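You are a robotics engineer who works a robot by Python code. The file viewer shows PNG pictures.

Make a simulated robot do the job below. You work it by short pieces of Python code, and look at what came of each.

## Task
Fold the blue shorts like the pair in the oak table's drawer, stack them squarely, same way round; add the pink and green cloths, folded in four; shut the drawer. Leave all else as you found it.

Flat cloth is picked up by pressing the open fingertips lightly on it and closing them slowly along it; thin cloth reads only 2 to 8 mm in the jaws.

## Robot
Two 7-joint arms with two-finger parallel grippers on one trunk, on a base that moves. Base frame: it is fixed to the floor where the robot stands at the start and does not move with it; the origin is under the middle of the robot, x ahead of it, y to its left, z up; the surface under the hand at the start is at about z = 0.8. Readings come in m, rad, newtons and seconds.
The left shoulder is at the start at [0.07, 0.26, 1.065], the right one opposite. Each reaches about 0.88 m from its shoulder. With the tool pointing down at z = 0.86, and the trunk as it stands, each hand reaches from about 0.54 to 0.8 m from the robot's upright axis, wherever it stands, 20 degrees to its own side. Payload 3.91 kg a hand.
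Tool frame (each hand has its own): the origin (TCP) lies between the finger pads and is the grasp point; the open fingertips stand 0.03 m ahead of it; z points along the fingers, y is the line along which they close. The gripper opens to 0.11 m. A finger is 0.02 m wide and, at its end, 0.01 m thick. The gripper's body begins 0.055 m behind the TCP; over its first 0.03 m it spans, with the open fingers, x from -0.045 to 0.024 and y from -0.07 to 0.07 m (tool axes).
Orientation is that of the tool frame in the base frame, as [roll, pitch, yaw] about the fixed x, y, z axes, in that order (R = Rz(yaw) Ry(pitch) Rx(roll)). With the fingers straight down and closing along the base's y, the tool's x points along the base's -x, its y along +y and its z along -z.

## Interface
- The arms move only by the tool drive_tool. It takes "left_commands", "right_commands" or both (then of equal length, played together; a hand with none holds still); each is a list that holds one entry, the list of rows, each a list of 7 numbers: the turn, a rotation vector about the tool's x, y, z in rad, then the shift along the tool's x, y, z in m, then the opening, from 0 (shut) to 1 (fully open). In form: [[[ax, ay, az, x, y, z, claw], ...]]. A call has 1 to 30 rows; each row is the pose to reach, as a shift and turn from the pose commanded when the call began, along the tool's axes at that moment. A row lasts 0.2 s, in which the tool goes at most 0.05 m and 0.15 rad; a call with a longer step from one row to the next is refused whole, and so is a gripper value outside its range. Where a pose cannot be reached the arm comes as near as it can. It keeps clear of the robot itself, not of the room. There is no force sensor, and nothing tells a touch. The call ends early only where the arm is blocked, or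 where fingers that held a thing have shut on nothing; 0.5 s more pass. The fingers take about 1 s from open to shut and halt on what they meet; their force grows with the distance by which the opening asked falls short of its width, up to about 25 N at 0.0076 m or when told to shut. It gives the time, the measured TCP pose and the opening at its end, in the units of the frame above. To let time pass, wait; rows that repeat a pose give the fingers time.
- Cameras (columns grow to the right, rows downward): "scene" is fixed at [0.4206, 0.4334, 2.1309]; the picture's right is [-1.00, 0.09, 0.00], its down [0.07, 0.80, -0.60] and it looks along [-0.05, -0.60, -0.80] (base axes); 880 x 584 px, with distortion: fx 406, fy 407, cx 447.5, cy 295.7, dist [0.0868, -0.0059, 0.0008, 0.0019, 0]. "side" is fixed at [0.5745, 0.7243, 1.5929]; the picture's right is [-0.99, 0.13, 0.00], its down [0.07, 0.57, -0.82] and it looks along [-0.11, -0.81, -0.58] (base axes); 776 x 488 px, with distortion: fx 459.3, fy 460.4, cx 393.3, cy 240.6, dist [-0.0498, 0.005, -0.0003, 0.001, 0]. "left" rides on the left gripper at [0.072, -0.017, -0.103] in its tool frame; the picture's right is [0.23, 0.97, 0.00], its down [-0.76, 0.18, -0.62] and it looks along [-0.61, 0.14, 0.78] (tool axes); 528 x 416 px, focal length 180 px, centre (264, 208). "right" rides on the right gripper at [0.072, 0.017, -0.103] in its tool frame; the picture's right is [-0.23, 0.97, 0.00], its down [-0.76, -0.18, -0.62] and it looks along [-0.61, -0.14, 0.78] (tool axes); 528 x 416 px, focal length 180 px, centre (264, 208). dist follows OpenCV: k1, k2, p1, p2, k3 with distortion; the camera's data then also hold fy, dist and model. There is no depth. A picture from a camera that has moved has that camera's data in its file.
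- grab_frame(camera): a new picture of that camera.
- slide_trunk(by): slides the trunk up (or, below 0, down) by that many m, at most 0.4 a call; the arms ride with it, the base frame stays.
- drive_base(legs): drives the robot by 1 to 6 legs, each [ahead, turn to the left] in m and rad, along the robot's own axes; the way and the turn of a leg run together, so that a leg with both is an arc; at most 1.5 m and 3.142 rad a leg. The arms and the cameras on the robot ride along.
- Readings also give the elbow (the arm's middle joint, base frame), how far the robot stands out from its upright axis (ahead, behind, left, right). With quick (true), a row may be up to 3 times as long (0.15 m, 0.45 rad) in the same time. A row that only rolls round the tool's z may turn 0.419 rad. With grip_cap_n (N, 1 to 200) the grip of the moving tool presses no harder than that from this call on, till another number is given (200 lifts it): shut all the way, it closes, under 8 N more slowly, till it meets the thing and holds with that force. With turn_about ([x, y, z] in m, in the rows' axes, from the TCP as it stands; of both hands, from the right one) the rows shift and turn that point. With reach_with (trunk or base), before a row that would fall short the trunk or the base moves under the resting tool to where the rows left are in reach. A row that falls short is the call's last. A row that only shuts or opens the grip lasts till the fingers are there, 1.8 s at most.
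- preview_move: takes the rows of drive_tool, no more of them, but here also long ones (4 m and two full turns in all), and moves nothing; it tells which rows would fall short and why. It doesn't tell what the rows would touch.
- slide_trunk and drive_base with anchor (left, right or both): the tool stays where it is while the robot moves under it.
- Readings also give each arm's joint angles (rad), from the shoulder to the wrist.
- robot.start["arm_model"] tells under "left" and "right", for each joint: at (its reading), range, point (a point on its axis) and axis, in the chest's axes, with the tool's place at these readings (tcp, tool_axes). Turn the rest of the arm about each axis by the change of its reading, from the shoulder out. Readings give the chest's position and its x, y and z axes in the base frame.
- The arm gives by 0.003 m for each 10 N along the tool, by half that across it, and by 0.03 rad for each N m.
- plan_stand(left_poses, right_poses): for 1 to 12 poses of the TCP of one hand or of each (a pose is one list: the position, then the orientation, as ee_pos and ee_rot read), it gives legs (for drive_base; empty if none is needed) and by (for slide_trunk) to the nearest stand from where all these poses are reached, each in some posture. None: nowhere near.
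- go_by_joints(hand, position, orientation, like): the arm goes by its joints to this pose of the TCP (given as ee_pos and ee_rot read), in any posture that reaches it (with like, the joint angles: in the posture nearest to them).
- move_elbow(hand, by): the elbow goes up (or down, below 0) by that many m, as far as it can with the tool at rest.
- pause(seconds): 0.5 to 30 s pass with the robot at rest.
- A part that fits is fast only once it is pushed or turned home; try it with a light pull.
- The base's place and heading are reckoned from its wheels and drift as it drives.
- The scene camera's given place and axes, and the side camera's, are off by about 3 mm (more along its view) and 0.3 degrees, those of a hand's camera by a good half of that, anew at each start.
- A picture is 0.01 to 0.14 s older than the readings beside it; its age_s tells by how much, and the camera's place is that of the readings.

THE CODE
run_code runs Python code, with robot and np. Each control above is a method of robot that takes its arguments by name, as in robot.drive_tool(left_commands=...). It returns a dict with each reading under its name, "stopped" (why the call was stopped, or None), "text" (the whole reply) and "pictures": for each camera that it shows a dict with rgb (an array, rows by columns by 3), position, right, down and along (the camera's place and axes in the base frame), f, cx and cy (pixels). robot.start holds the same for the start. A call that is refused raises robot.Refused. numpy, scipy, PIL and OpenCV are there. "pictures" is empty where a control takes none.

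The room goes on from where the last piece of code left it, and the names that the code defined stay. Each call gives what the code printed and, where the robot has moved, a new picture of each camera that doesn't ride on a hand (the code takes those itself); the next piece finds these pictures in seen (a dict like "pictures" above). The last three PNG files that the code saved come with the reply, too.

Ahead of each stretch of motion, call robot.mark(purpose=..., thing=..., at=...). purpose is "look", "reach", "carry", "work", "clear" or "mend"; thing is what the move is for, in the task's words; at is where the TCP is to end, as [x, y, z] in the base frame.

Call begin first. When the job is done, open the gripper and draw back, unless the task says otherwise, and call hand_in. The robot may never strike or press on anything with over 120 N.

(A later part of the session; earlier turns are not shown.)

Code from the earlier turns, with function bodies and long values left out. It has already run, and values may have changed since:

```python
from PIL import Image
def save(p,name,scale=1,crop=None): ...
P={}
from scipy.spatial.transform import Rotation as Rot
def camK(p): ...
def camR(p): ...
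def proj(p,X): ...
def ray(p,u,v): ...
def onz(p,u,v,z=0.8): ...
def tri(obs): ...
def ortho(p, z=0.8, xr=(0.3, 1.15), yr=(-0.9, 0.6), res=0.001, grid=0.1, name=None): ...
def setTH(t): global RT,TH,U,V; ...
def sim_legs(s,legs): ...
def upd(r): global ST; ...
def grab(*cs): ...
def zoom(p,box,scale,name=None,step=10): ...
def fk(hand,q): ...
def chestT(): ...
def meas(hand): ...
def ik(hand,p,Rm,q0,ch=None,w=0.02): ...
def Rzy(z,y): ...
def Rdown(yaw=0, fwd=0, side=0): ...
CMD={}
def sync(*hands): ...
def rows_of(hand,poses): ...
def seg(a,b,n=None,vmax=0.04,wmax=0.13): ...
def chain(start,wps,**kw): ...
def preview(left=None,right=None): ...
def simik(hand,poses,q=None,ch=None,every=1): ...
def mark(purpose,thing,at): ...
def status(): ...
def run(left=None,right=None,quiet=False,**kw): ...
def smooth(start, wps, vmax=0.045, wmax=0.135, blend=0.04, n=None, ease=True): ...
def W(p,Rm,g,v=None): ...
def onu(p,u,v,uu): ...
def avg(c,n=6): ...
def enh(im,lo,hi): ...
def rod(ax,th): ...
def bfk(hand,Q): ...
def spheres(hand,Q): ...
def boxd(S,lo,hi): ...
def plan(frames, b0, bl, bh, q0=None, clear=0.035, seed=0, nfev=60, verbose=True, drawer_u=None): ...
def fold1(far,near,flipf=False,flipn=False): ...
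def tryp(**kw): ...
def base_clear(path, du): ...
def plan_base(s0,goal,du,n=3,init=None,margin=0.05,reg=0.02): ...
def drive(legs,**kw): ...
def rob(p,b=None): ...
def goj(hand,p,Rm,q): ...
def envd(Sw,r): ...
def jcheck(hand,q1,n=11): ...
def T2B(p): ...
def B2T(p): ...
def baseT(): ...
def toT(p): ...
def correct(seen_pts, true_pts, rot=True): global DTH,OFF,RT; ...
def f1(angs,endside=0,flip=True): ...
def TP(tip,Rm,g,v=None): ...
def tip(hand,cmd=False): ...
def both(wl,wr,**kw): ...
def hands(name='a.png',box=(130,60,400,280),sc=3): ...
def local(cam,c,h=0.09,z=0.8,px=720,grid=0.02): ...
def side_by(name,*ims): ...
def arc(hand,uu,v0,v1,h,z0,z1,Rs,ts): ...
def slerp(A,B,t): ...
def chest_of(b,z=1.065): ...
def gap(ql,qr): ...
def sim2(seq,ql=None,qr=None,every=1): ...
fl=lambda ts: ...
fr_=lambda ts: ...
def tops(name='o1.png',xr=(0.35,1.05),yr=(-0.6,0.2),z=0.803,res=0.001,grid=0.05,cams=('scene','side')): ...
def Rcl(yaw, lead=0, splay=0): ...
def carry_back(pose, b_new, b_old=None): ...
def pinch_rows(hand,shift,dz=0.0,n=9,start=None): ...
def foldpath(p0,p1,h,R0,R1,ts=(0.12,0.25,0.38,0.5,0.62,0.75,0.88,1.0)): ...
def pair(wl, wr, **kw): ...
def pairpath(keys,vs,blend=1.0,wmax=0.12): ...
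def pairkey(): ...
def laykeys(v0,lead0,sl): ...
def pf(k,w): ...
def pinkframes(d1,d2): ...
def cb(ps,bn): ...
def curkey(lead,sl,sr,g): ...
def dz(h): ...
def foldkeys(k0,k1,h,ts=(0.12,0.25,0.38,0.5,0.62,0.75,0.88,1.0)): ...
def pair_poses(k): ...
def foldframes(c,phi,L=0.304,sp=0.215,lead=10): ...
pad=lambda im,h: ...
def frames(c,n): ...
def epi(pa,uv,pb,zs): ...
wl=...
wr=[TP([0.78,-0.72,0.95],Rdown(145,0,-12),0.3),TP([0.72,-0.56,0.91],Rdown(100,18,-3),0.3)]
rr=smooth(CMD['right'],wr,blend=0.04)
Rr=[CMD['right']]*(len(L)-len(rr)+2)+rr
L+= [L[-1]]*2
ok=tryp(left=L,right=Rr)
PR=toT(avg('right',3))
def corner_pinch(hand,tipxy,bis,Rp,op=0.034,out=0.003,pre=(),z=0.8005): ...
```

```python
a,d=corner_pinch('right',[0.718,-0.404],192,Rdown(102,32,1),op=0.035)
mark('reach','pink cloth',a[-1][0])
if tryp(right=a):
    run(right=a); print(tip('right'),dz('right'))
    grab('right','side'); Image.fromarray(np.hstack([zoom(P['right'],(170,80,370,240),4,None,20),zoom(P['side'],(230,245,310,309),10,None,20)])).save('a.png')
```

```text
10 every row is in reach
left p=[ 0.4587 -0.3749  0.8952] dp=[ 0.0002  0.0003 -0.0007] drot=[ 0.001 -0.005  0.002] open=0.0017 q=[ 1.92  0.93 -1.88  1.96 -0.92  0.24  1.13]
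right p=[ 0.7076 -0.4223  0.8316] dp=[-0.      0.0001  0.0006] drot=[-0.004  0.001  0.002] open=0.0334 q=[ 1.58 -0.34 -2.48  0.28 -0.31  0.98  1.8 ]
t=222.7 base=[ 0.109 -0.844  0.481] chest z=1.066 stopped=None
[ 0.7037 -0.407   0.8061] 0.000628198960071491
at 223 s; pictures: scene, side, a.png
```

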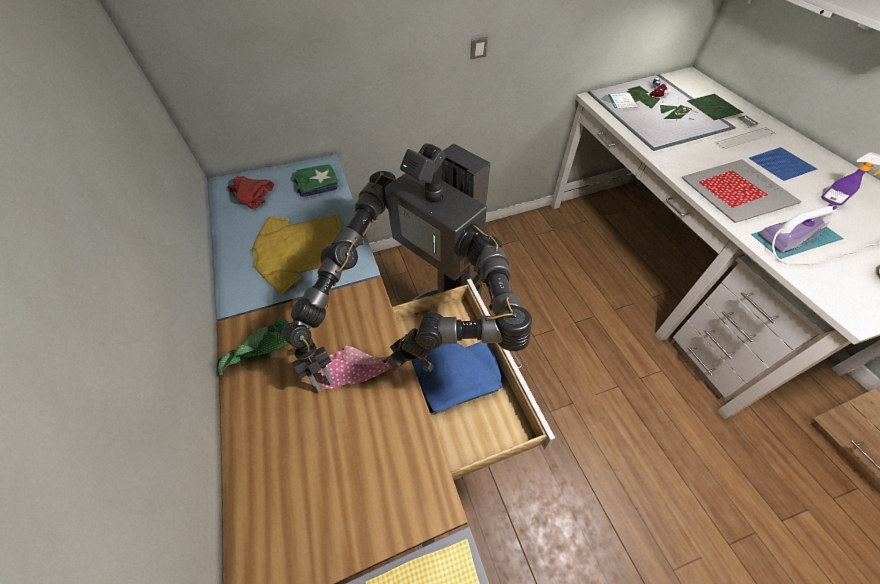

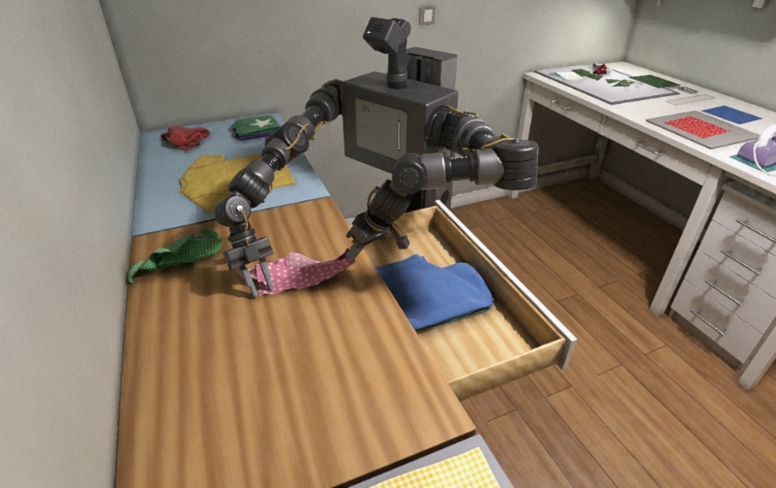

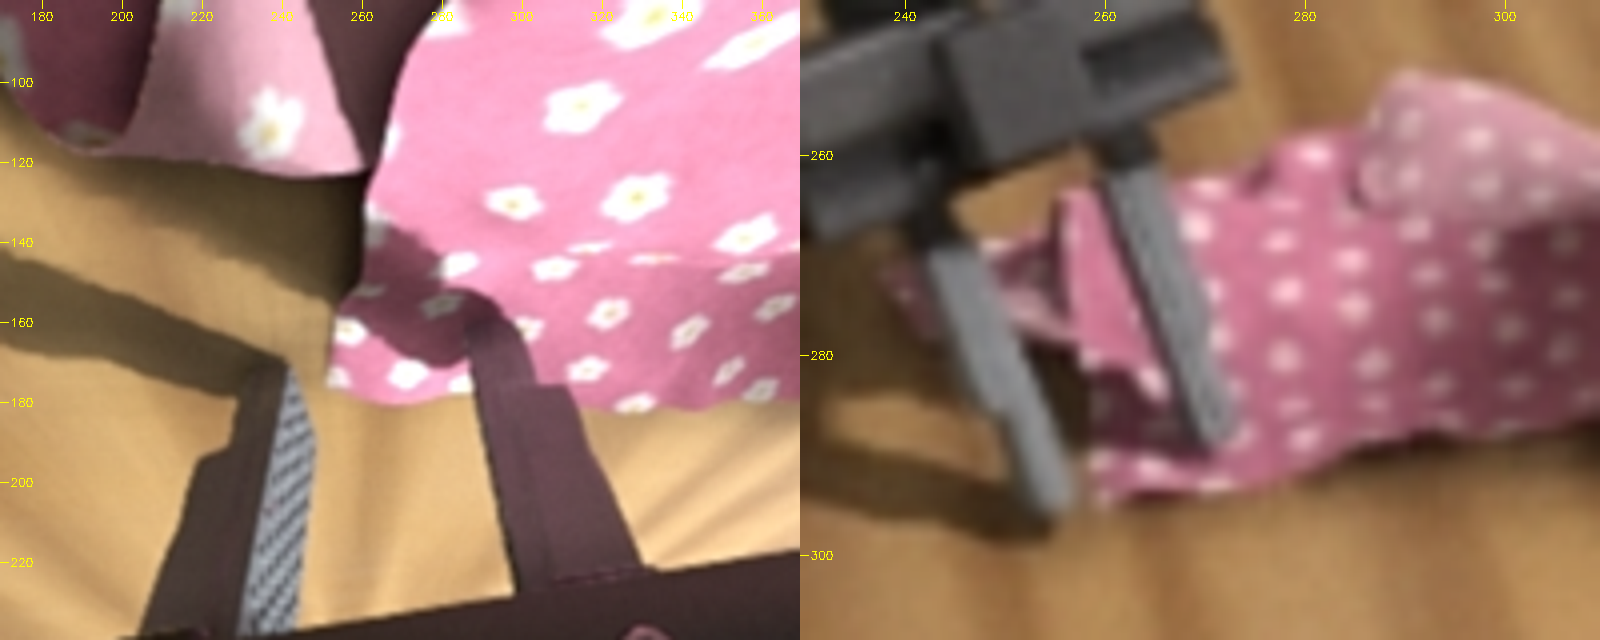

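```python
def close_rows(hand,shift,dz=-0.0015,n=6,start=None):
    p,Rm,g=start or CMD[hand]; out=[]
    for k in range(0,n+1):
        f=k/n; out.append([p+np.array(shift)*min(1,f+0.4/n*(k>0))+[0,0,dz*(0.75 if k==0 else 1)],Rm,g*(1-f)])
    return out+[out[-1]]
a=close_rows('right',d*0.33*0.035,dz=-0.002)
run(right=a); print(tip('right'),dz('right'))
grab('right','side'); Image.fromarray(np.hstack([zoom(P['right'],(170,80,370,240),4,None,20),zoom(P['side'],(230,245,310,309),10,None,20)])).save('a.png')
print(np.linalg.norm(tip('left')-tip('right')))
```

```text
left p=[ 0.4583 -0.3753  0.8955] dp=[-0.0002 -0.0001 -0.0004] drot=[-0.    -0.005 -0.   ] open=0.0017 q=[ 1.92  0.93 -1.88  1.96 -0.93  0.25  1.13]
right p=[ 0.6983 -0.4248  0.8317] dp=[0.0019 0.0001 0.0027] drot=[ 0.002 -0.004  0.   ] open=0.0017 q=[ 1.66 -0.28 -2.4   0.51 -0.34  0.84  1.78]
t=224.4 base=[ 0.109 -0.844  0.481] chest z=1.065 stopped=None
[ 0.6945 -0.4093  0.8063] 0.0027281989600714818
0.23466023823587887
at 225 s; pictures: scene, side, a.png
```

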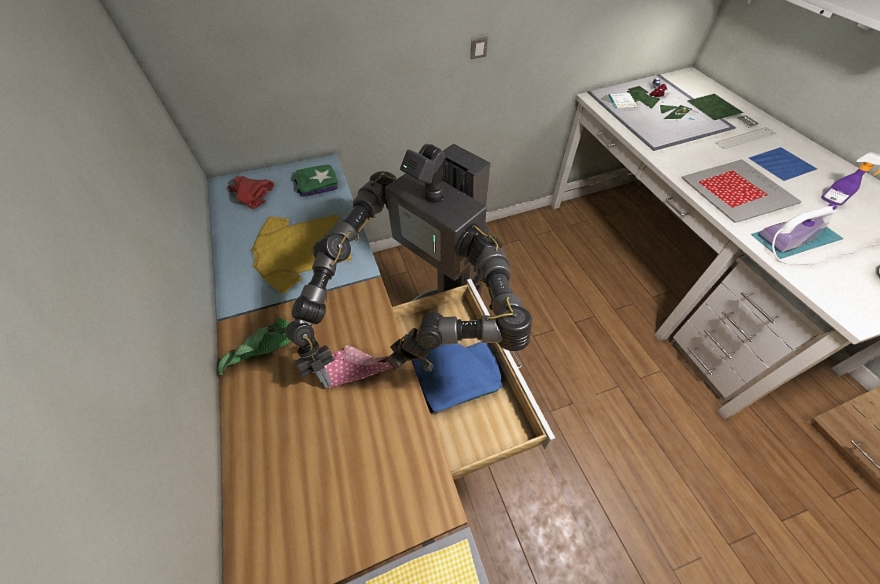

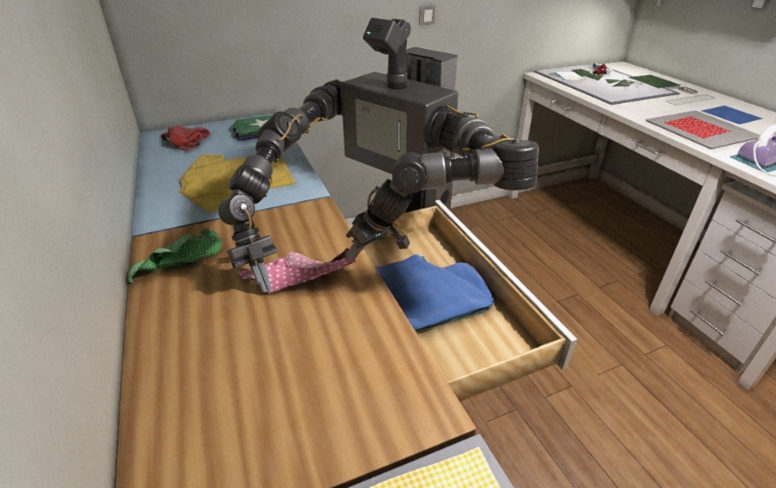

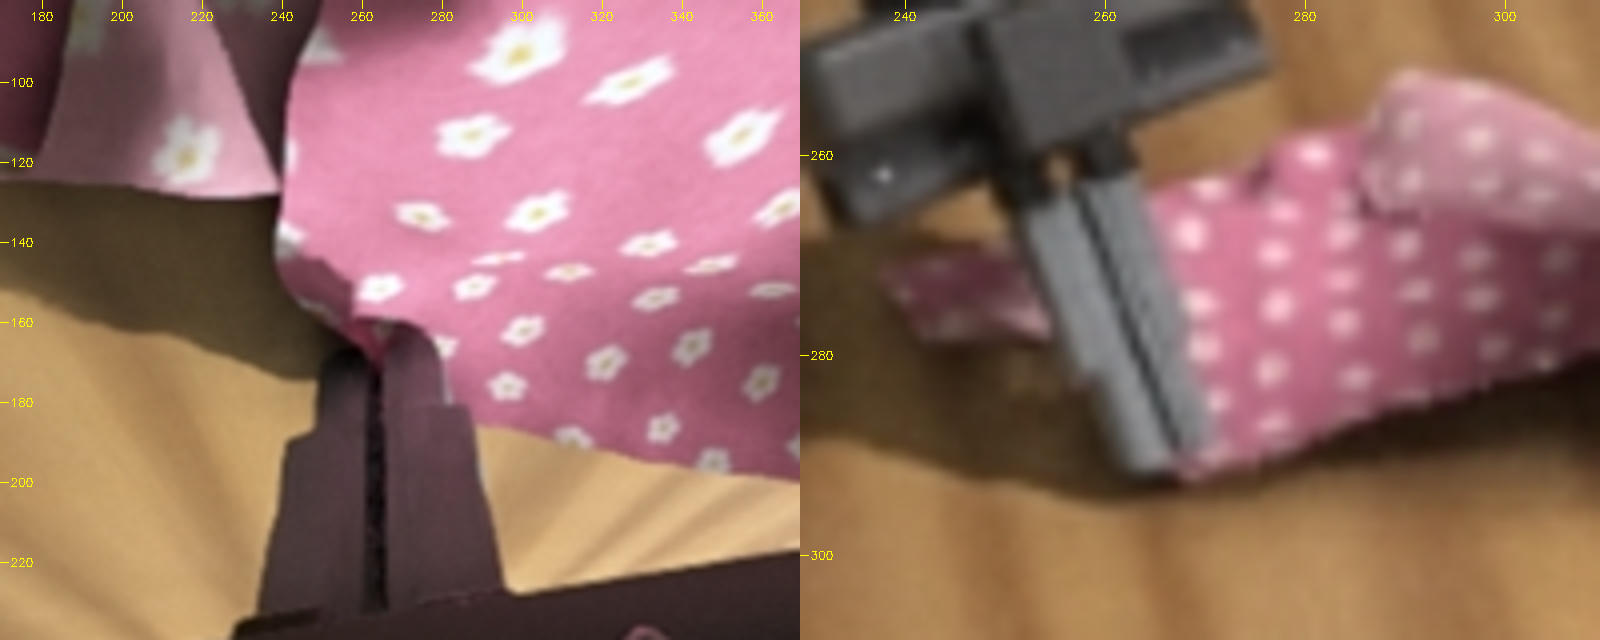

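```python
phi=-20; nn=np.array([np.cos(np.radians(phi+90)),np.sin(np.radians(phi+90))]); cS=np.array([0.61,-0.46])
kh=[*(cS+0.085*nn),1.095,phi,30,38,32,0.245,0]
km=[*(cS+0.06*nn+[-0.02,0]),0.95,-14,25,33,22,0.24,0]
pl,pr=pair_poses(kh); ml,mr=pair_poses(km)
L,Rr=both([ml,pl],[mr,pr],vmax=0.03,blend=0.04)
print(len(L),np.round([np.linalg.norm((l[0]+0.03*l[1][:,2])-(r[0]+0.03*r[1][:,2])) for l,r in zip(L,Rr)],3))
mark('work','pink cloth',L[-1][0])
if tryp(left=L,right=Rr):
    run(left=L,right=Rr)
    grab('left','right','side','scene'); Image.fromarray(np.hstack([P['left']['rgb'],P['right']['rgb']])).save('a.png')
    Image.fromarray(np.hstack([zoom(P['side'],(200,130,380,310),5,None,20),zoom(P['scene'],(270,280,420,430),6,None,20)])).save('b.png')
```

```text
16 [0.233 0.232 0.231 0.231 0.231 0.232 0.233 0.236 0.239 0.24  0.241 0.242
 0.243 0.244 0.245 0.245]
16 right hand would fall short: row 8, 9, 10, 11, 12, 13, 14, 15, 16 (row 8: joint 3 at its end (1 is at the shoulder); short by 0.009 m and 0.052 rad; no clear posture reaches the last pose from here; it does with the base 0.1 m ahead and 0.0 to the left and the trunk moved by 0.15; with reach_with the robot looks for a place from which the rows are in reach)
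at 225 s; pictures: scene, side
```

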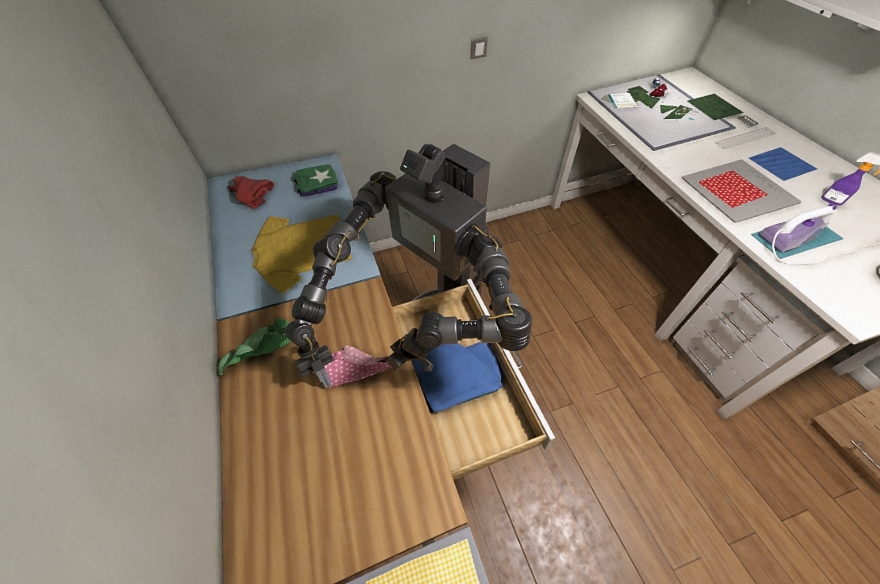

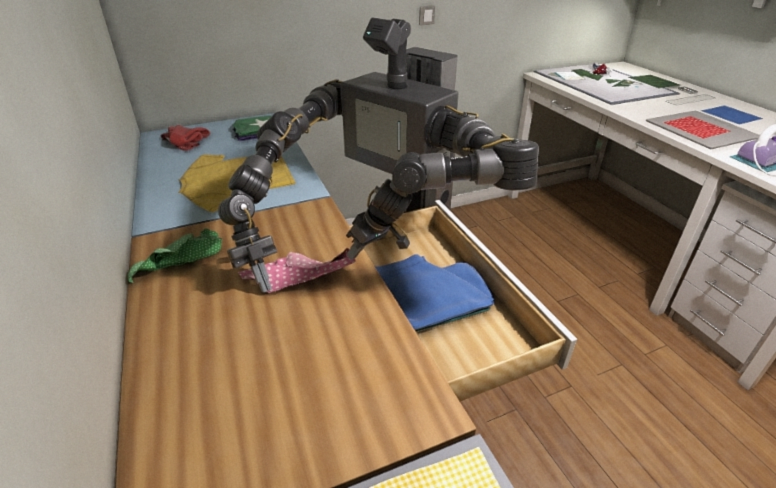

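```python
def seqkeys(cS,phi,sr=25,sp=0.245,Lh=0.254):
    nn=np.array([np.cos(np.radians(phi+90)),np.sin(np.radians(phi+90))]); cS=np.array(cS); q=Lh/4
    kh=[*(cS+(q+0.02)*nn),0.80+Lh+0.04,phi,32,38,sr,sp,0]
    tr=[kh,[*(cS+(q-0.005)*nn),0.80+Lh-0.035,phi,30,36,sr,sp,0],[*(cS-0.02*nn),0.80+Lh*0.55,phi,25,32,sr,sp,0],[*(cS-(q+0.05)*nn),0.865,phi,18,28,sr,sp,0]]
    fo=[tr[-1],[*(cS-(q-0.01)*nn),0.895,phi,15,26,sr,sp,0],[*(cS+0.0*nn),0.875,phi,14,25,sr,sp,0],[*(cS+(q-0.02)*nn),0.812,phi,14,25,sr,sp,0]]
    return nn,kh,tr,fo
for cS,phi,sr in (((0.58,-0.53),-28,22),((0.57,-0.54),-22,15),((0.59,-0.51),-32,22)):
    nn,kh,tr,fo=seqkeys(cS,phi,sr)
    km=[*(np.array(cS)+0.09*nn+[-0.02,0.01]),0.95,(phi-8)/2,27,33,sr*0.7,0.24,0]
    pl,pr=pair_poses(kh); ml,mr=pair_poses(km)
    L,Rr=both([ml,pl],[mr,pr],vmax=0.03,blend=0.04)
    L2,R2=pairpath(tr+fo[1:],0.03)
    print(cS,phi,len(L),len(L2),tryp(left=L[::2]+L2[::2]+[L2[-1]],right=Rr[::2]+R2[::2]+[R2[-1]]))
```

```text
19 left hand would fall short: row 13, 14, 15 (row 13: joint 3, 4 at its end (1 is at the shoulder); short by 0.027 m and 0.035 rad; another posture of the arm reaches the last pose; with reach_with the robot looks for a place from which the rows are in reach)
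(0.58, -0.53) -28 15 20 False
19 left hand would fall short: row 12, 13, 14, 15, 16 (row 12: joint 3, 4 at its end (1 is at the shoulder); short by 0.01 m and 0.0 rad; another posture of the arm reaches the last pose; with reach_with the robot looks for a place from which the rows are in reach)
(0.57, -0.54) -22 16 20 False
19 left hand would fall short: row 14 (row 14: joint 3, 4 at its end (1 is at the shoulder); short by 0.039 m and 0.052 rad; another posture of the arm reaches the last pose; with reach_with the robot looks for a place from which the rows are in reach)
(0.59, -0.51) -32 15 20 False
at 225 s; pictures: scene, side
```

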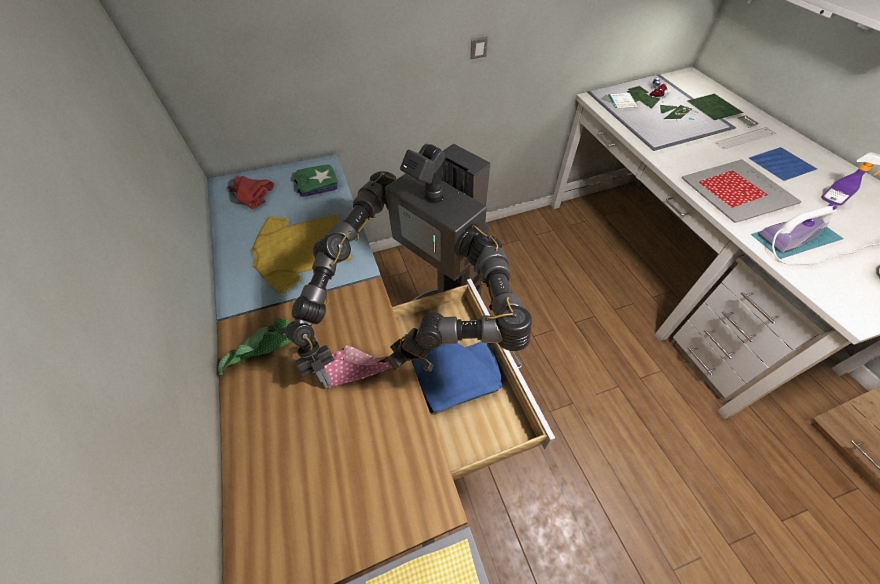

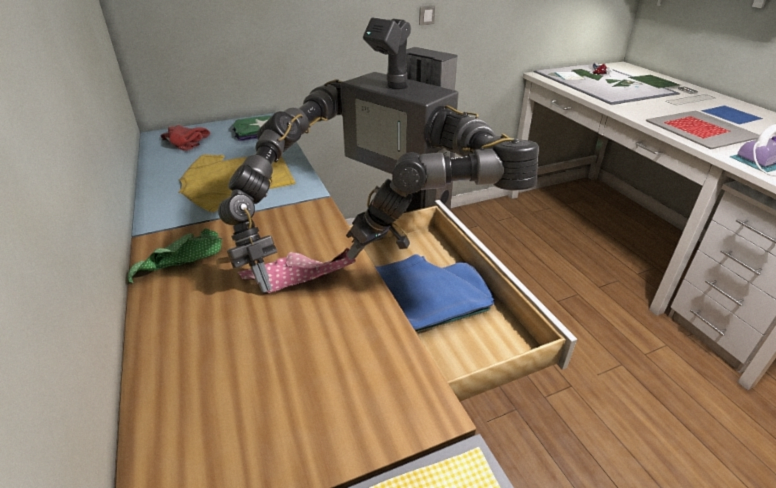

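```python
def seqkeys(cS,phi,sr=22,sp=0.245,Lh=0.254,sl=15):
    nn=np.array([np.cos(np.radians(phi+90)),np.sin(np.radians(phi+90))]); cS=np.array(cS); q=Lh/4
    kh=[*(cS+(q+0.02)*nn),0.80+Lh+0.04,phi,32,34,sr,sp,0]
    tr=[kh,[*(cS+(q-0.005)*nn),0.80+Lh-0.035,phi,28,28,sr,sp,0],[*(cS-0.02*nn),0.80+Lh*0.55,phi,22,sl+5,sr,sp,0],[*(cS-(q+0.05)*nn),0.865,phi,16,sl,sr,sp,0]]
    fo=[tr[-1],[*(cS-(q-0.01)*nn),0.895,phi,14,sl,sr,sp,0],[*(cS+0.0*nn),0.875,phi,14,sl+3,sr,sp,0],[*(cS+(q-0.02)*nn),0.812,phi,14,sl+6,sr,sp,0]]
    return nn,kh,tr,fo
for cS,phi,sr in (((0.59,-0.51),-30,20),((0.59,-0.515),-25,16),((0.60,-0.50),-32,22)):
    nn,kh,tr,fo=seqkeys(cS,phi,sr)
    km=[*(np.array(cS)+0.09*nn+[-0.02,0.01]),0.95,(phi-8)/2,27,31,sr*0.7,0.24,0]
    pl,pr=pair_poses(kh); ml,mr=pair_poses(km)
    L,Rr=both([ml,pl],[mr,pr],vmax=0.03,blend=0.04)
    L2,R2=pairpath(tr+fo[1:],0.03)
    print(cS,phi,len(L),len(L2),tryp(left=L[::2]+L2[::2]+[L2[-1]],right=Rr[::2]+R2[::2]+[R2[-1]]))
```

```text
19 every row is in reach
(0.59, -0.51) -30 15 19 True
19 every row is in reach
(0.59, -0.515) -25 16 19 True
19 every row is in reach
(0.6, -0.5) -32 15 19 True
at 225 s; pictures: scene, side
```

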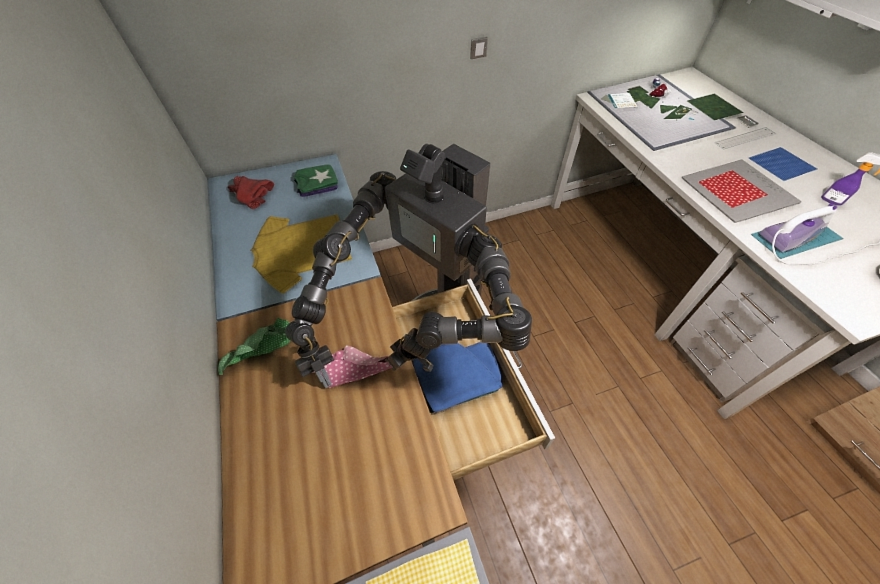

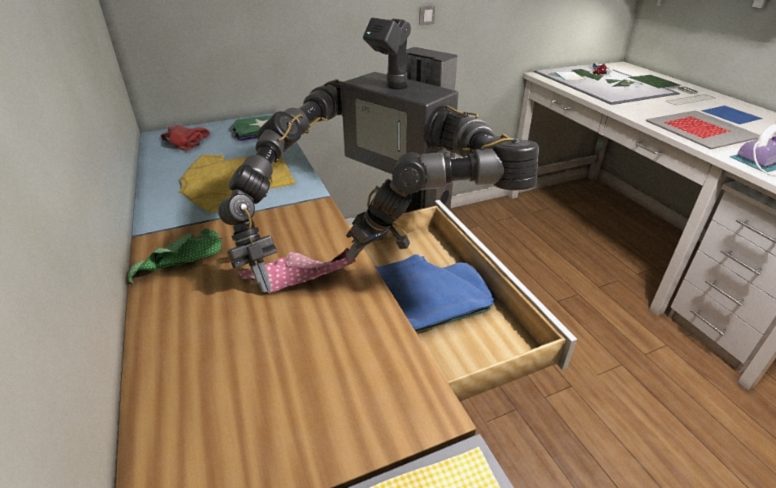

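```python
cS,phi,sr=(0.60,-0.51),-26,17
nn,kh,tr,fo=seqkeys(cS,phi,sr)
km=[*(np.array(cS)+0.09*nn+[-0.02,0.01]),0.95,(phi-8)/2,27,31,sr*0.7,0.24,0]
pl,pr=pair_poses(kh); ml,mr=pair_poses(km)
L,Rr=both([ml,pl],[mr,pr],vmax=0.03,blend=0.04)
L2,R2=pairpath(tr+fo[1:],0.03)
if tryp(left=L[::2]+L2[::2]+[L2[-1]],right=Rr[::2]+R2[::2]+[R2[-1]]) and tryp(left=L,right=Rr):
    mark('work','pink cloth',L[-1][0])
    run(left=L,right=Rr)
    grab('left','right','side','scene'); Image.fromarray(np.hstack([P['left']['rgb'],P['right']['rgb']])).save('a.png')
    Image.fromarray(np.hstack([zoom(P['side'],(200,130,380,310),5,None,20),zoom(P['scene'],(270,280,420,430),6,None,20)])).save('b.png')
```

```text
19 every row is in reach
16 every row is in reach
left p=[ 0.507  -0.3881  1.1196] dp=[ 0.0003  0.0012 -0.0008] drot=[-0.004  0.     0.002] open=0.0017 q=[ 2.46  0.61 -1.9   2.04 -1.22 -0.04  2.24]
right p=[ 0.7463 -0.5053  1.1206] dp=[-0.0001  0.0009 -0.0005] drot=[-0.008  0.004  0.002] open=0.0017 q=[ 2.17 -0.06 -2.27  0.71 -0.57  0.99  0.88]
t=228.2 base=[ 0.109 -0.844  0.481] chest z=1.065 stopped=None
at 229 s; pictures: scene, side, a.png, b.png
```

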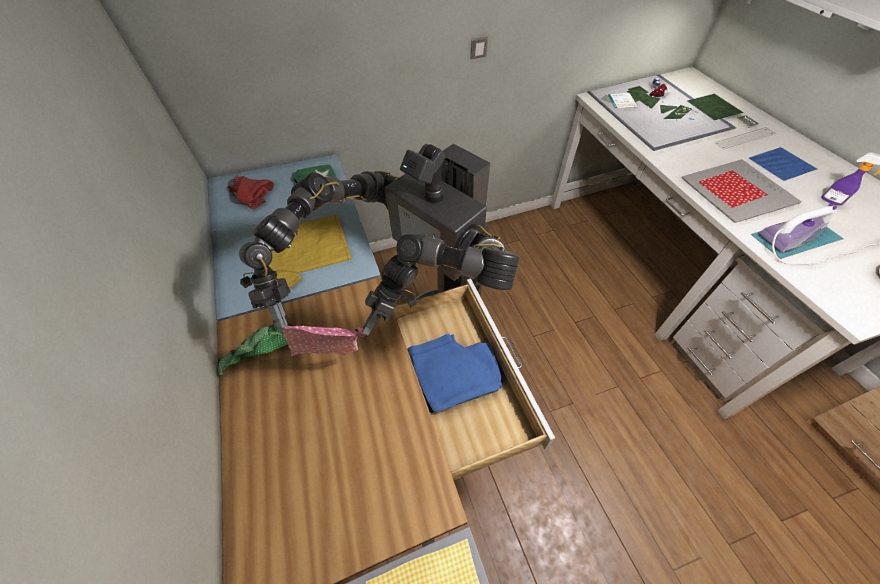

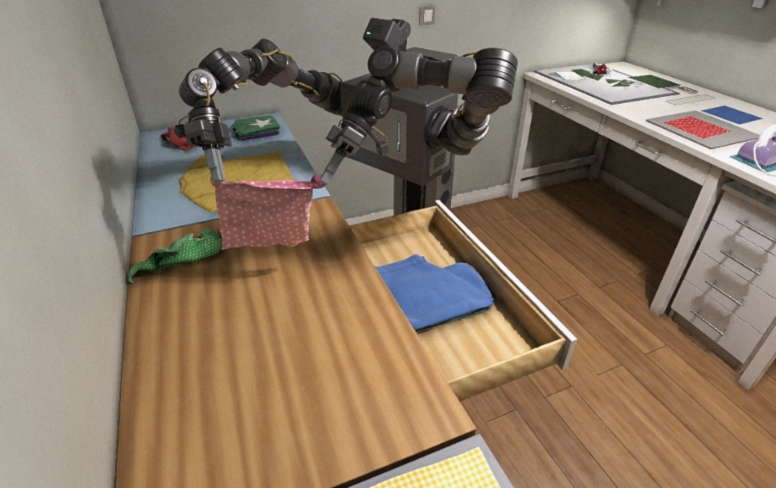

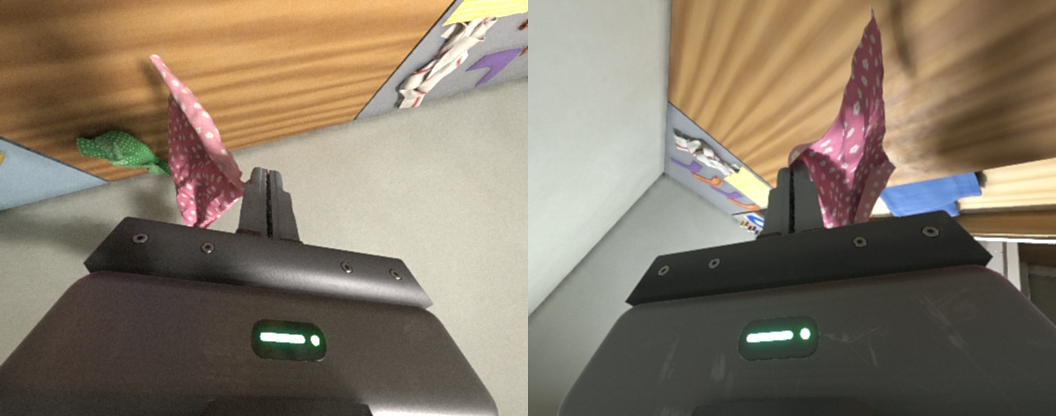

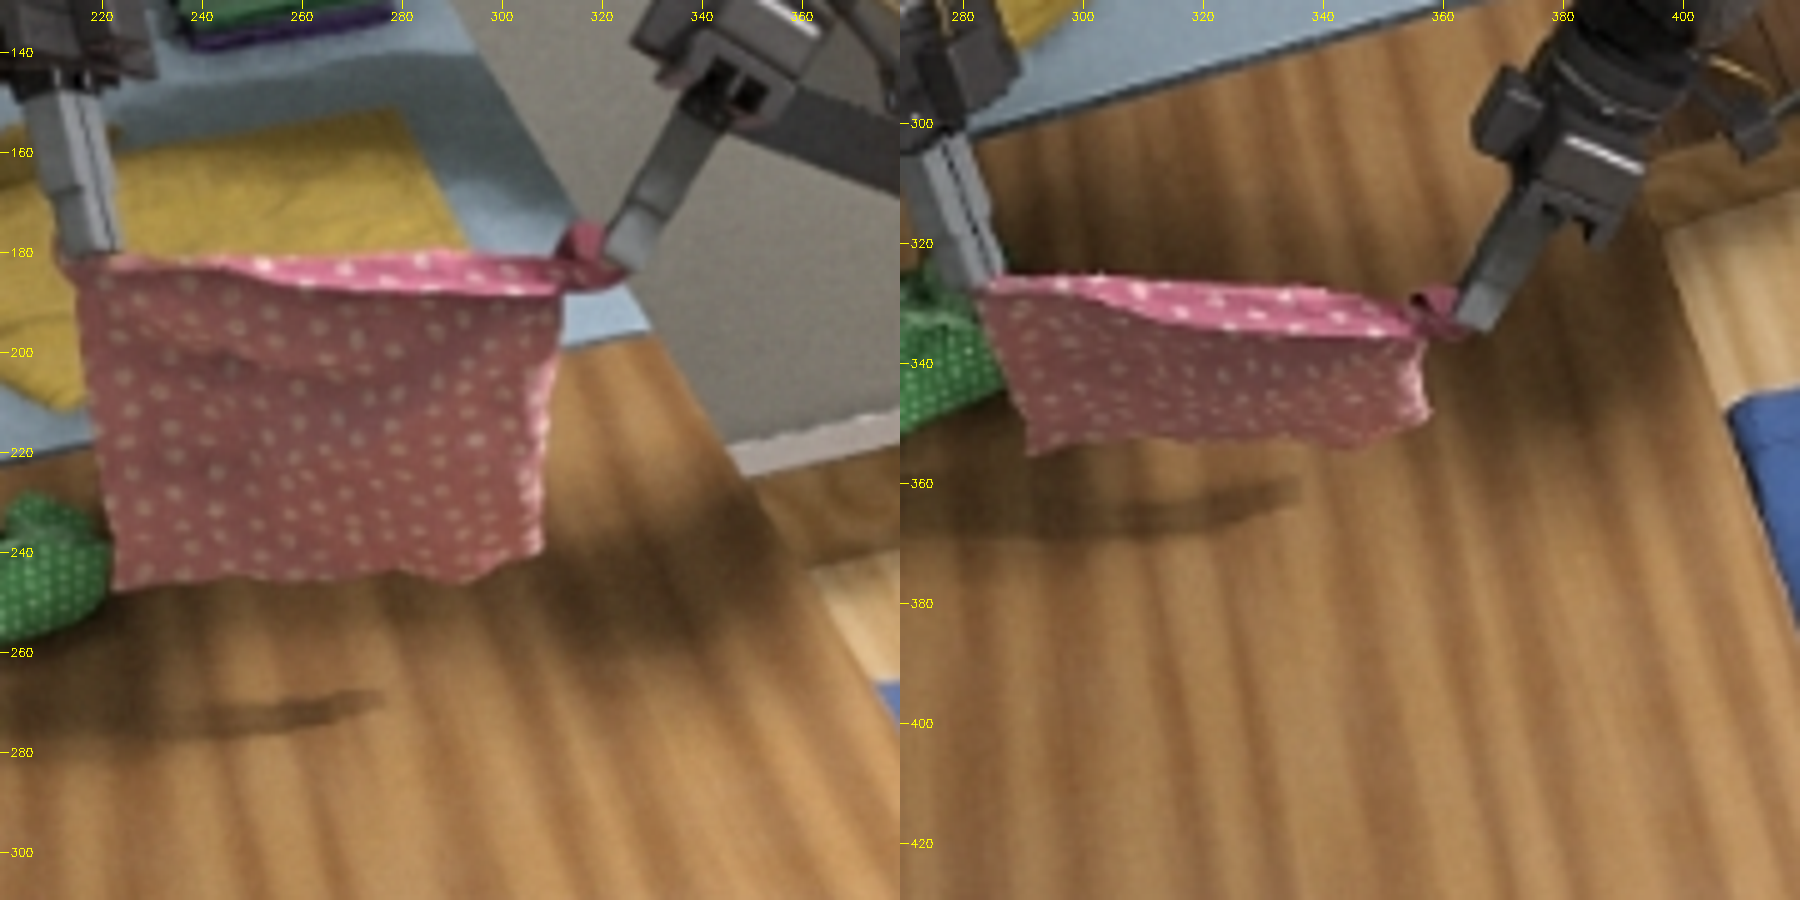

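```python
for c in ('left','right','side','scene'): P[c]=avg(c,5)
Image.fromarray(np.hstack([enh(zoom(P['left'],(140,110,300,240),5,None,20),0,220),enh(zoom(P['side'],(290,160,340,210),13,None,10),0,200),enh(zoom(P['scene'],(340,315,380,365),13,None,10),0,200)])).save('a.png')
```

```text
at 229 s; pictures: a.png
```

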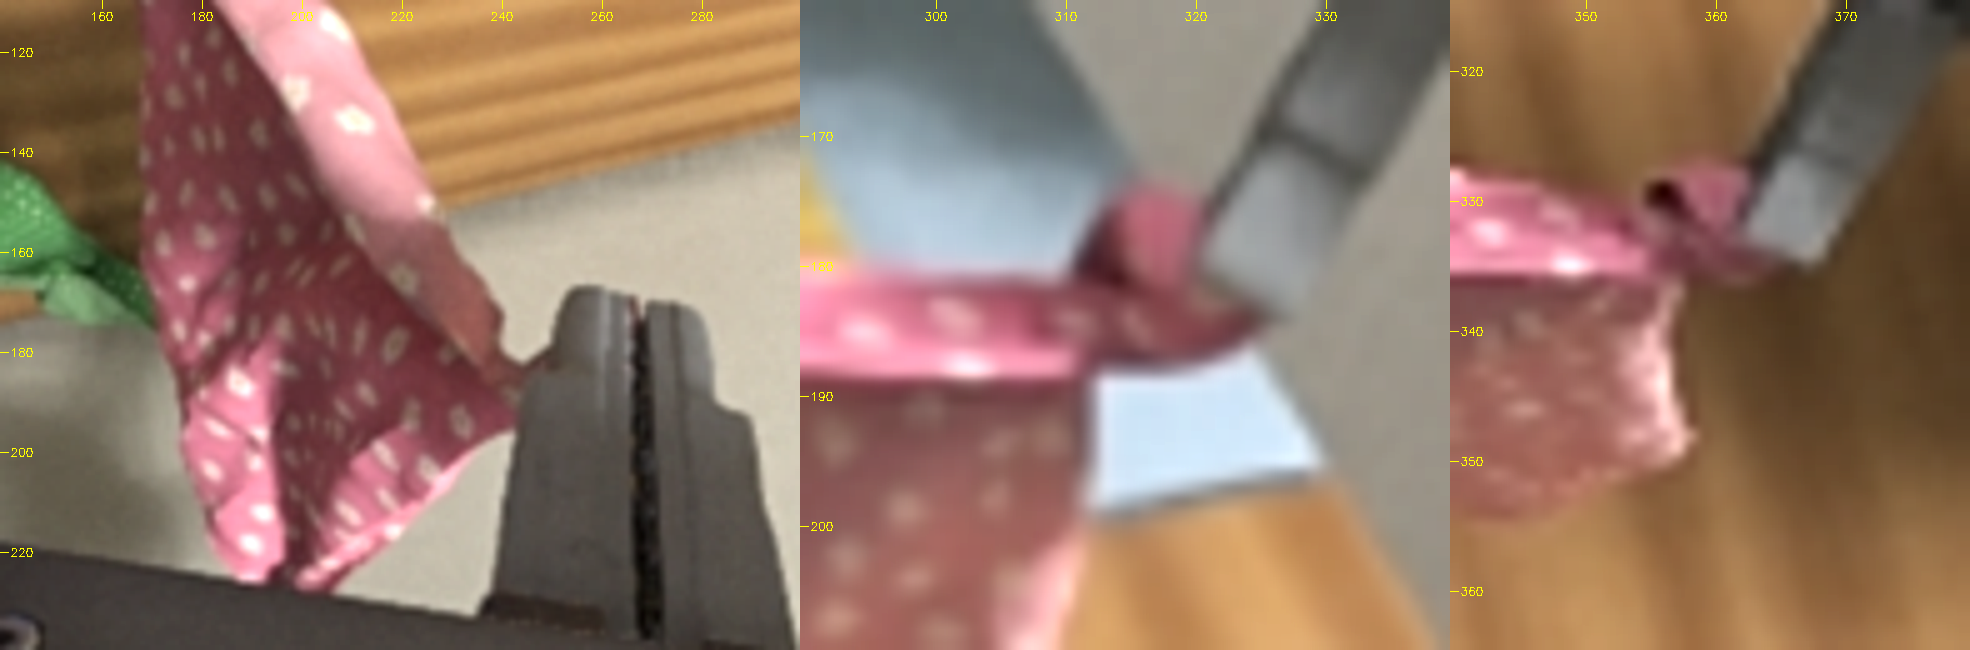

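```python
ROLL={'left':0.0,'right':0.0}
_pp=pair_poses
def pair_poses(k):
    a,c=_pp(k); rz=lambda t:Rot.from_euler('z',t).as_matrix()
    return [a[0],a[1]@rz(ROLL['left']),a[2]],[c[0],c[1]@rz(ROLL['right']),c[2]]
p0,R0,g0=CMD['left']
ang=np.pi*np.array([0.06,0.17,0.295,0.42,0.545,0.67,0.795,0.91,0.98,1.0])
a=[[p0,R0@Rot.from_euler('z',t).as_matrix(),0] for t in ang]
ROLL['left']=np.pi
L2,R2=pairpath(tr+fo[1:],0.03)
ok=tryp(left=a[1::2]+L2[::2]+[L2[-1]],right=[CMD['right']]*5+R2[::2]+[R2[-1]])
if ok:
    mark('mend','pink cloth',p0); run(left=a)
    grab('left','right','side','scene'); Image.fromarray(np.hstack([P['left']['rgb'],P['right']['rgb']])).save('a.png')
    Image.fromarray(np.hstack([zoom(P['side'],(200,130,380,310),5,None,20),zoom(P['scene'],(270,280,420,430),6,None,20)])).save('b.png')
```

```text
16 left hand would fall short: row 6, 7, 8, 9, 10, 11, 12, 13, 14, 15, 16 (row 6: joint 5, 7 at its end (1 is at the shoulder); short by 0.002 m and 2.356 rad; another posture of the arm reaches the last pose; with reach_with the robot looks for a place from which the rows are in reach)
at 229 s; pictures: scene, side
```

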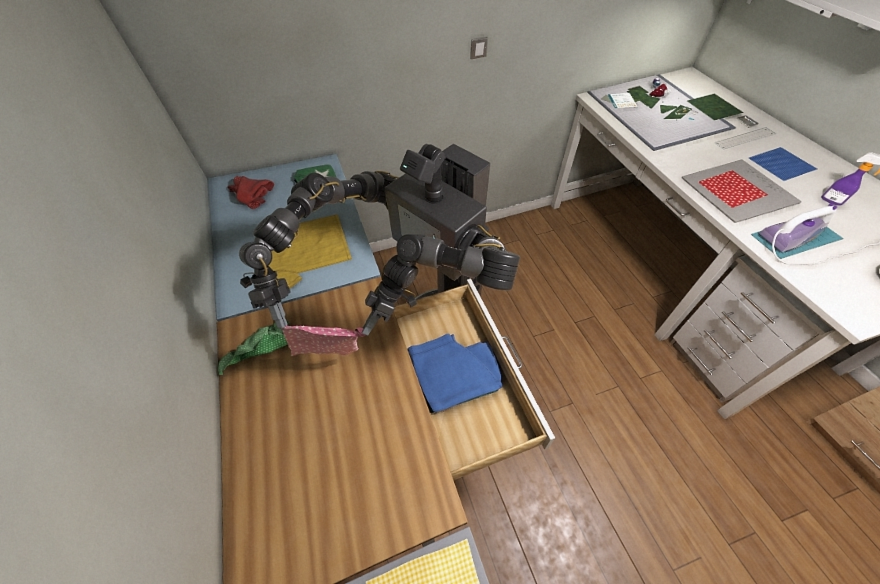

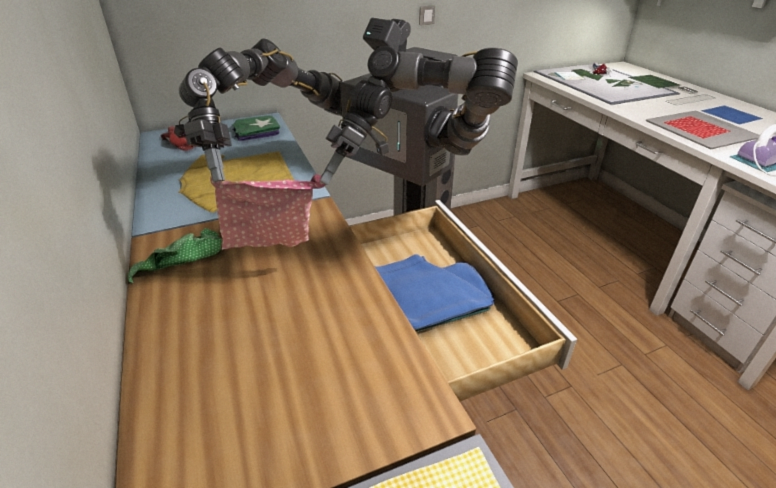

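```python
ROLL['left']=np.radians(170)
a=[[p0,R0@Rot.from_euler('z',t*170/180).as_matrix(),0] for t in ang]
if tryp(left=a):
    mark('mend','pink cloth',p0); run(left=a)
    grab('left','right','side','scene'); Image.fromarray(np.hstack([P['left']['rgb'],P['right']['rgb']])).save('a.png')
    Image.fromarray(np.hstack([zoom(P['side'],(200,130,380,310),5,None,20),zoom(P['scene'],(270,280,420,430),6,None,20)])).save('b.png')
    L2,R2=pairpath(tr+fo[1:],0.03); tryp(left=L2,right=R2)
```

```text
10 every row is in reach
left p=[ 0.5072 -0.3879  1.1193] dp=[ 0.0004  0.0014 -0.0011] drot=[-0.002 -0.003 -0.004] open=0.0017 q=[ 2.57  0.57 -2.09  2.05 -1.06 -0.01 -0.71]
right p=[ 0.7462 -0.5054  1.1202] dp=[-0.0002  0.0008 -0.0009] drot=[0.001 0.006 0.003] open=0.0017 q=[ 2.17 -0.06 -2.26  0.72 -0.57  0.98  0.88]
t=231.7 base=[ 0.109 -0.844  0.481] chest z=1.065 stopped=None
19 every row is in reach
at 232 s; pictures: scene, side, a.png, b.png
```

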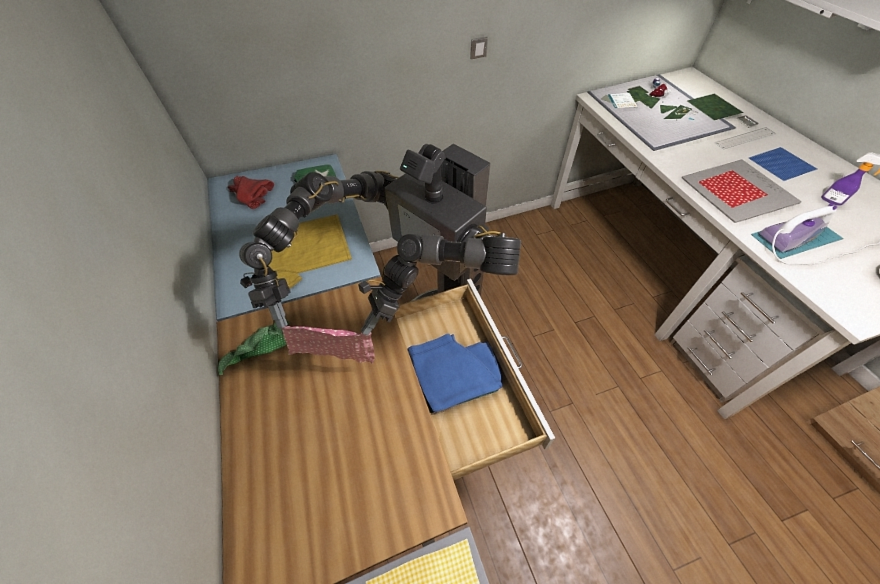

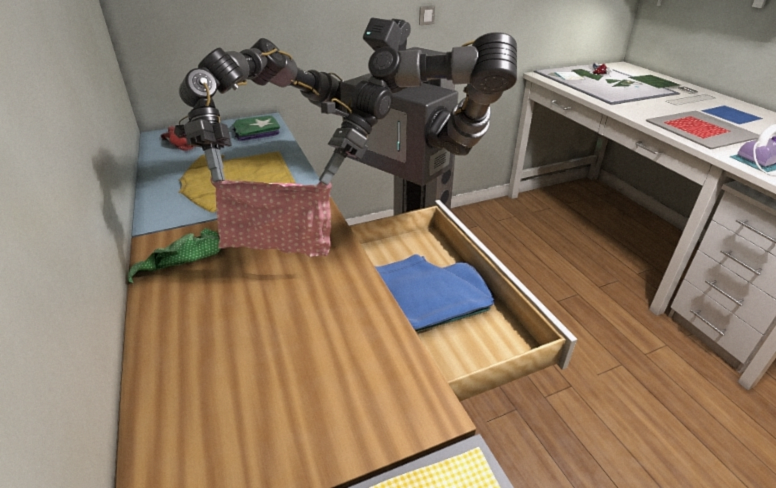

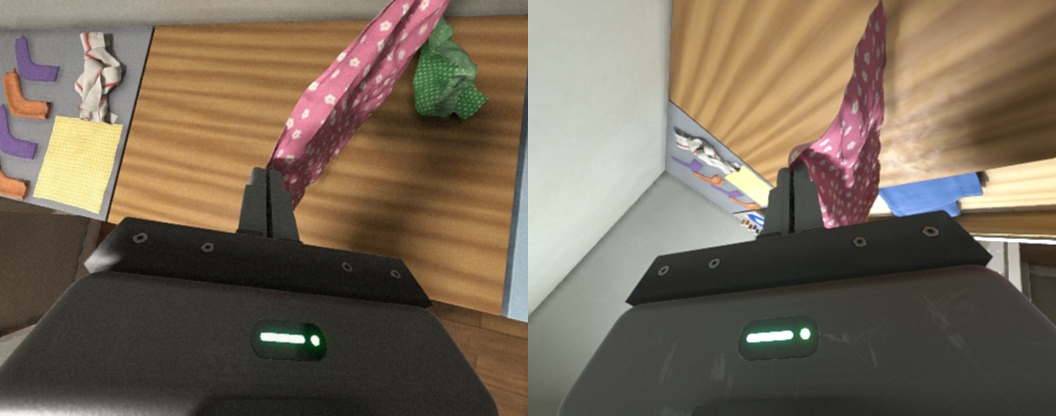

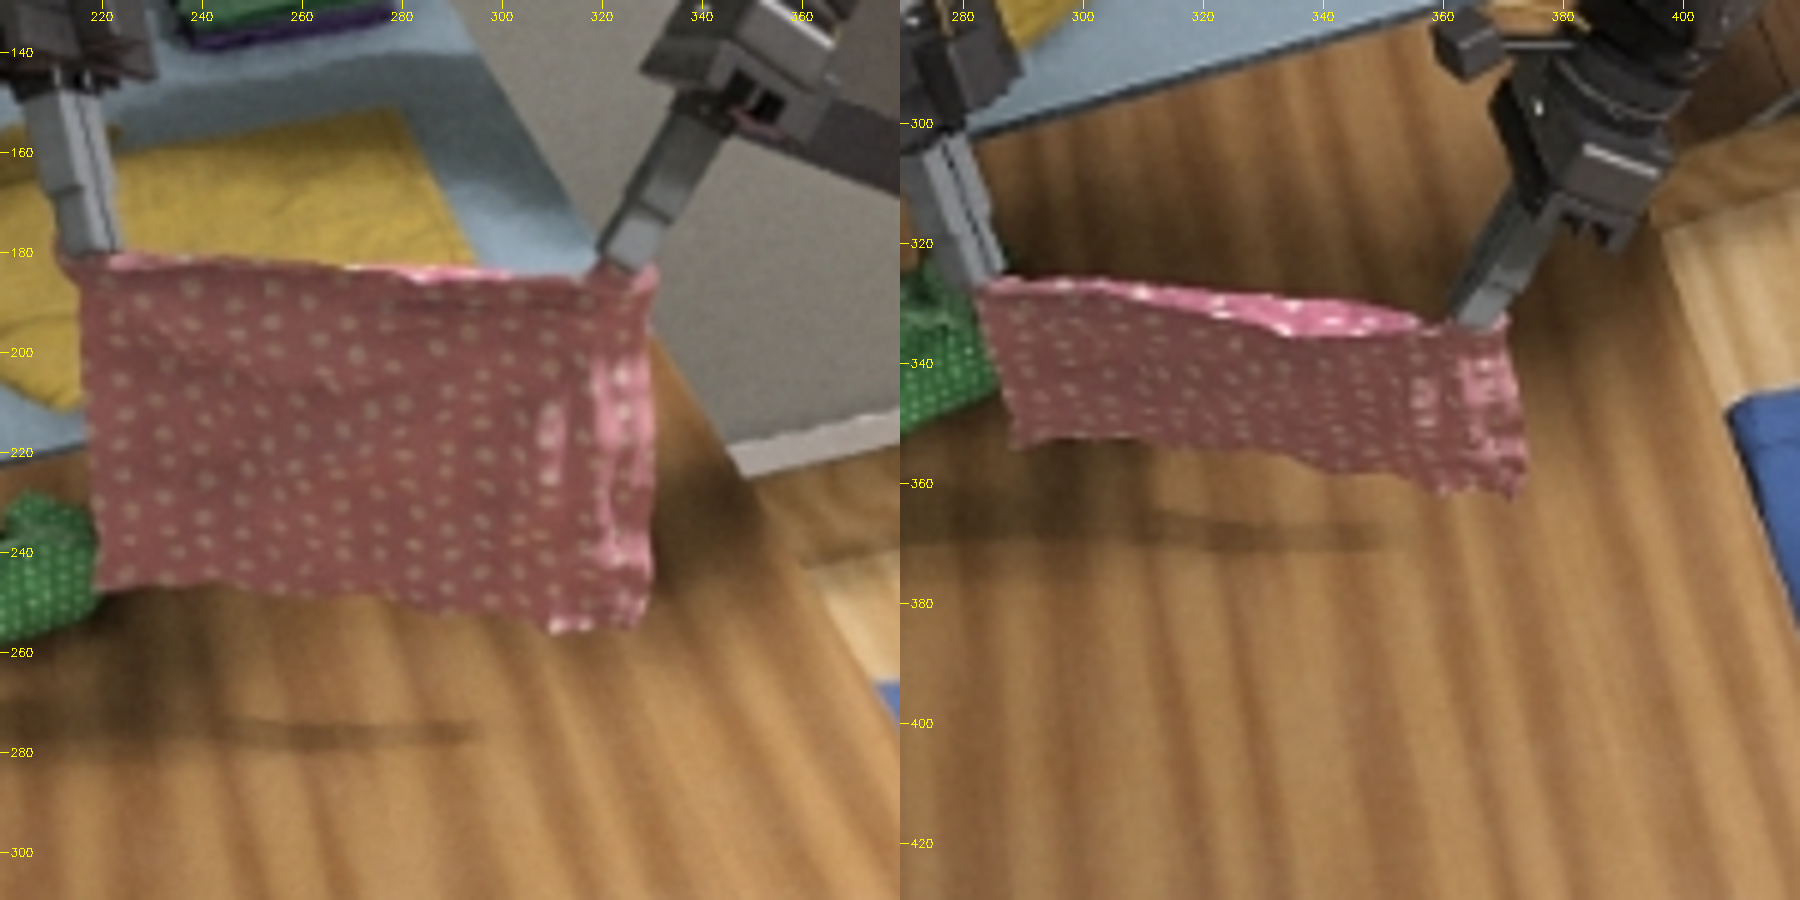

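```python
PS,PC=toT(P['side']),toT(P['scene'])
pts={'lowR':((218.5,248),(288,354)),'lowL':((327,255),(372,362.5)),'topL':((331,183),(370.5,332)),'topR':((211.5,181),(281,327))}
X={k:tri([(PS,*a),(PC,*b)]) for k,(a,b) in pts.items()}
for k in X: print(k,np.round(X[k][0],3),X[k][1])
print(np.linalg.norm(X['lowR'][0]-X['lowL'][0]),np.linalg.norm(X['topR'][0]-X['topL'][0]),tip('left'),tip('right'))
```

```text
lowR [ 0.793 -0.527  0.883] [array([0.4, 0. ]), array([-0.3,  0. ])]
lowL [ 0.534 -0.398  0.874] [array([0.4, 0.1]), array([-0.3, -0. ])]
topL [ 0.512 -0.378  1.089] [array([0.5, 0.1]), array([-0.4, -0. ])]
topR [ 0.762 -0.49   1.091] [array([3.4, 0.5]), array([-2.7,  0. ])]
0.289282159288657 0.2742755270073448 [ 0.527  -0.38    1.0982] [ 0.7463 -0.4878  1.0959]
at 232 s; pictures: none, as the robot has not moved
```

```python
cS=np.array(cS)
K=lambda s,z,lead,sl,sr_=17,sp=0.252,off=0:[*(cS+s*nn+off*np.array([nn[1],-nn[0]])),z,phi,lead,sl,sr_,sp,0]
tr=[kh,K(0.085,1.022,30,30),K(0.0,0.975,26,24),K(-0.085,0.905,20,17),K(-0.12,0.87,16,14)]
L,Rr=pairpath(tr,0.024,blend=0.8)
mark('work','pink cloth',L[-1][0])
if tryp(left=L,right=Rr):
    run(left=L,right=Rr)
    grab('left','right'); Image.fromarray(np.hstack([P['left']['rgb'],P['right']['rgb']])).save('a.png')
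    tops('o1.png',xr=(0.40,0.85),yr=(-0.75,-0.30),z=0.803,res=0.0006)
    side_by('b.png',local('left',(0.62,-0.5),h=0.2,z=0.803,grid=0.05),local('right',(0.62,-0.5),h=0.2,z=0.803,grid=0.05))
```

```text
16 every row is in reach
left p=[ 0.426  -0.5666  0.8997] dp=[ 0.0018  0.0004 -0.0006] drot=[-0.004 -0.015 -0.005] open=0.0017 q=[ 2.28  0.11 -2.05  2.42 -1.   -0.12 -0.09]
right p=[ 0.6633 -0.6827  0.9002] dp=[-0.0013  0.0015 -0.0002] drot=[-0.002  0.009  0.001] open=0.0017 q=[ 2.08  0.41 -2.19  1.72 -0.66  0.44  0.85]
t=236.1 base=[ 0.109 -0.844  0.481] chest z=1.065 stopped=None
at 236 s; pictures: scene, side, a.png, o1.png, b.png
```

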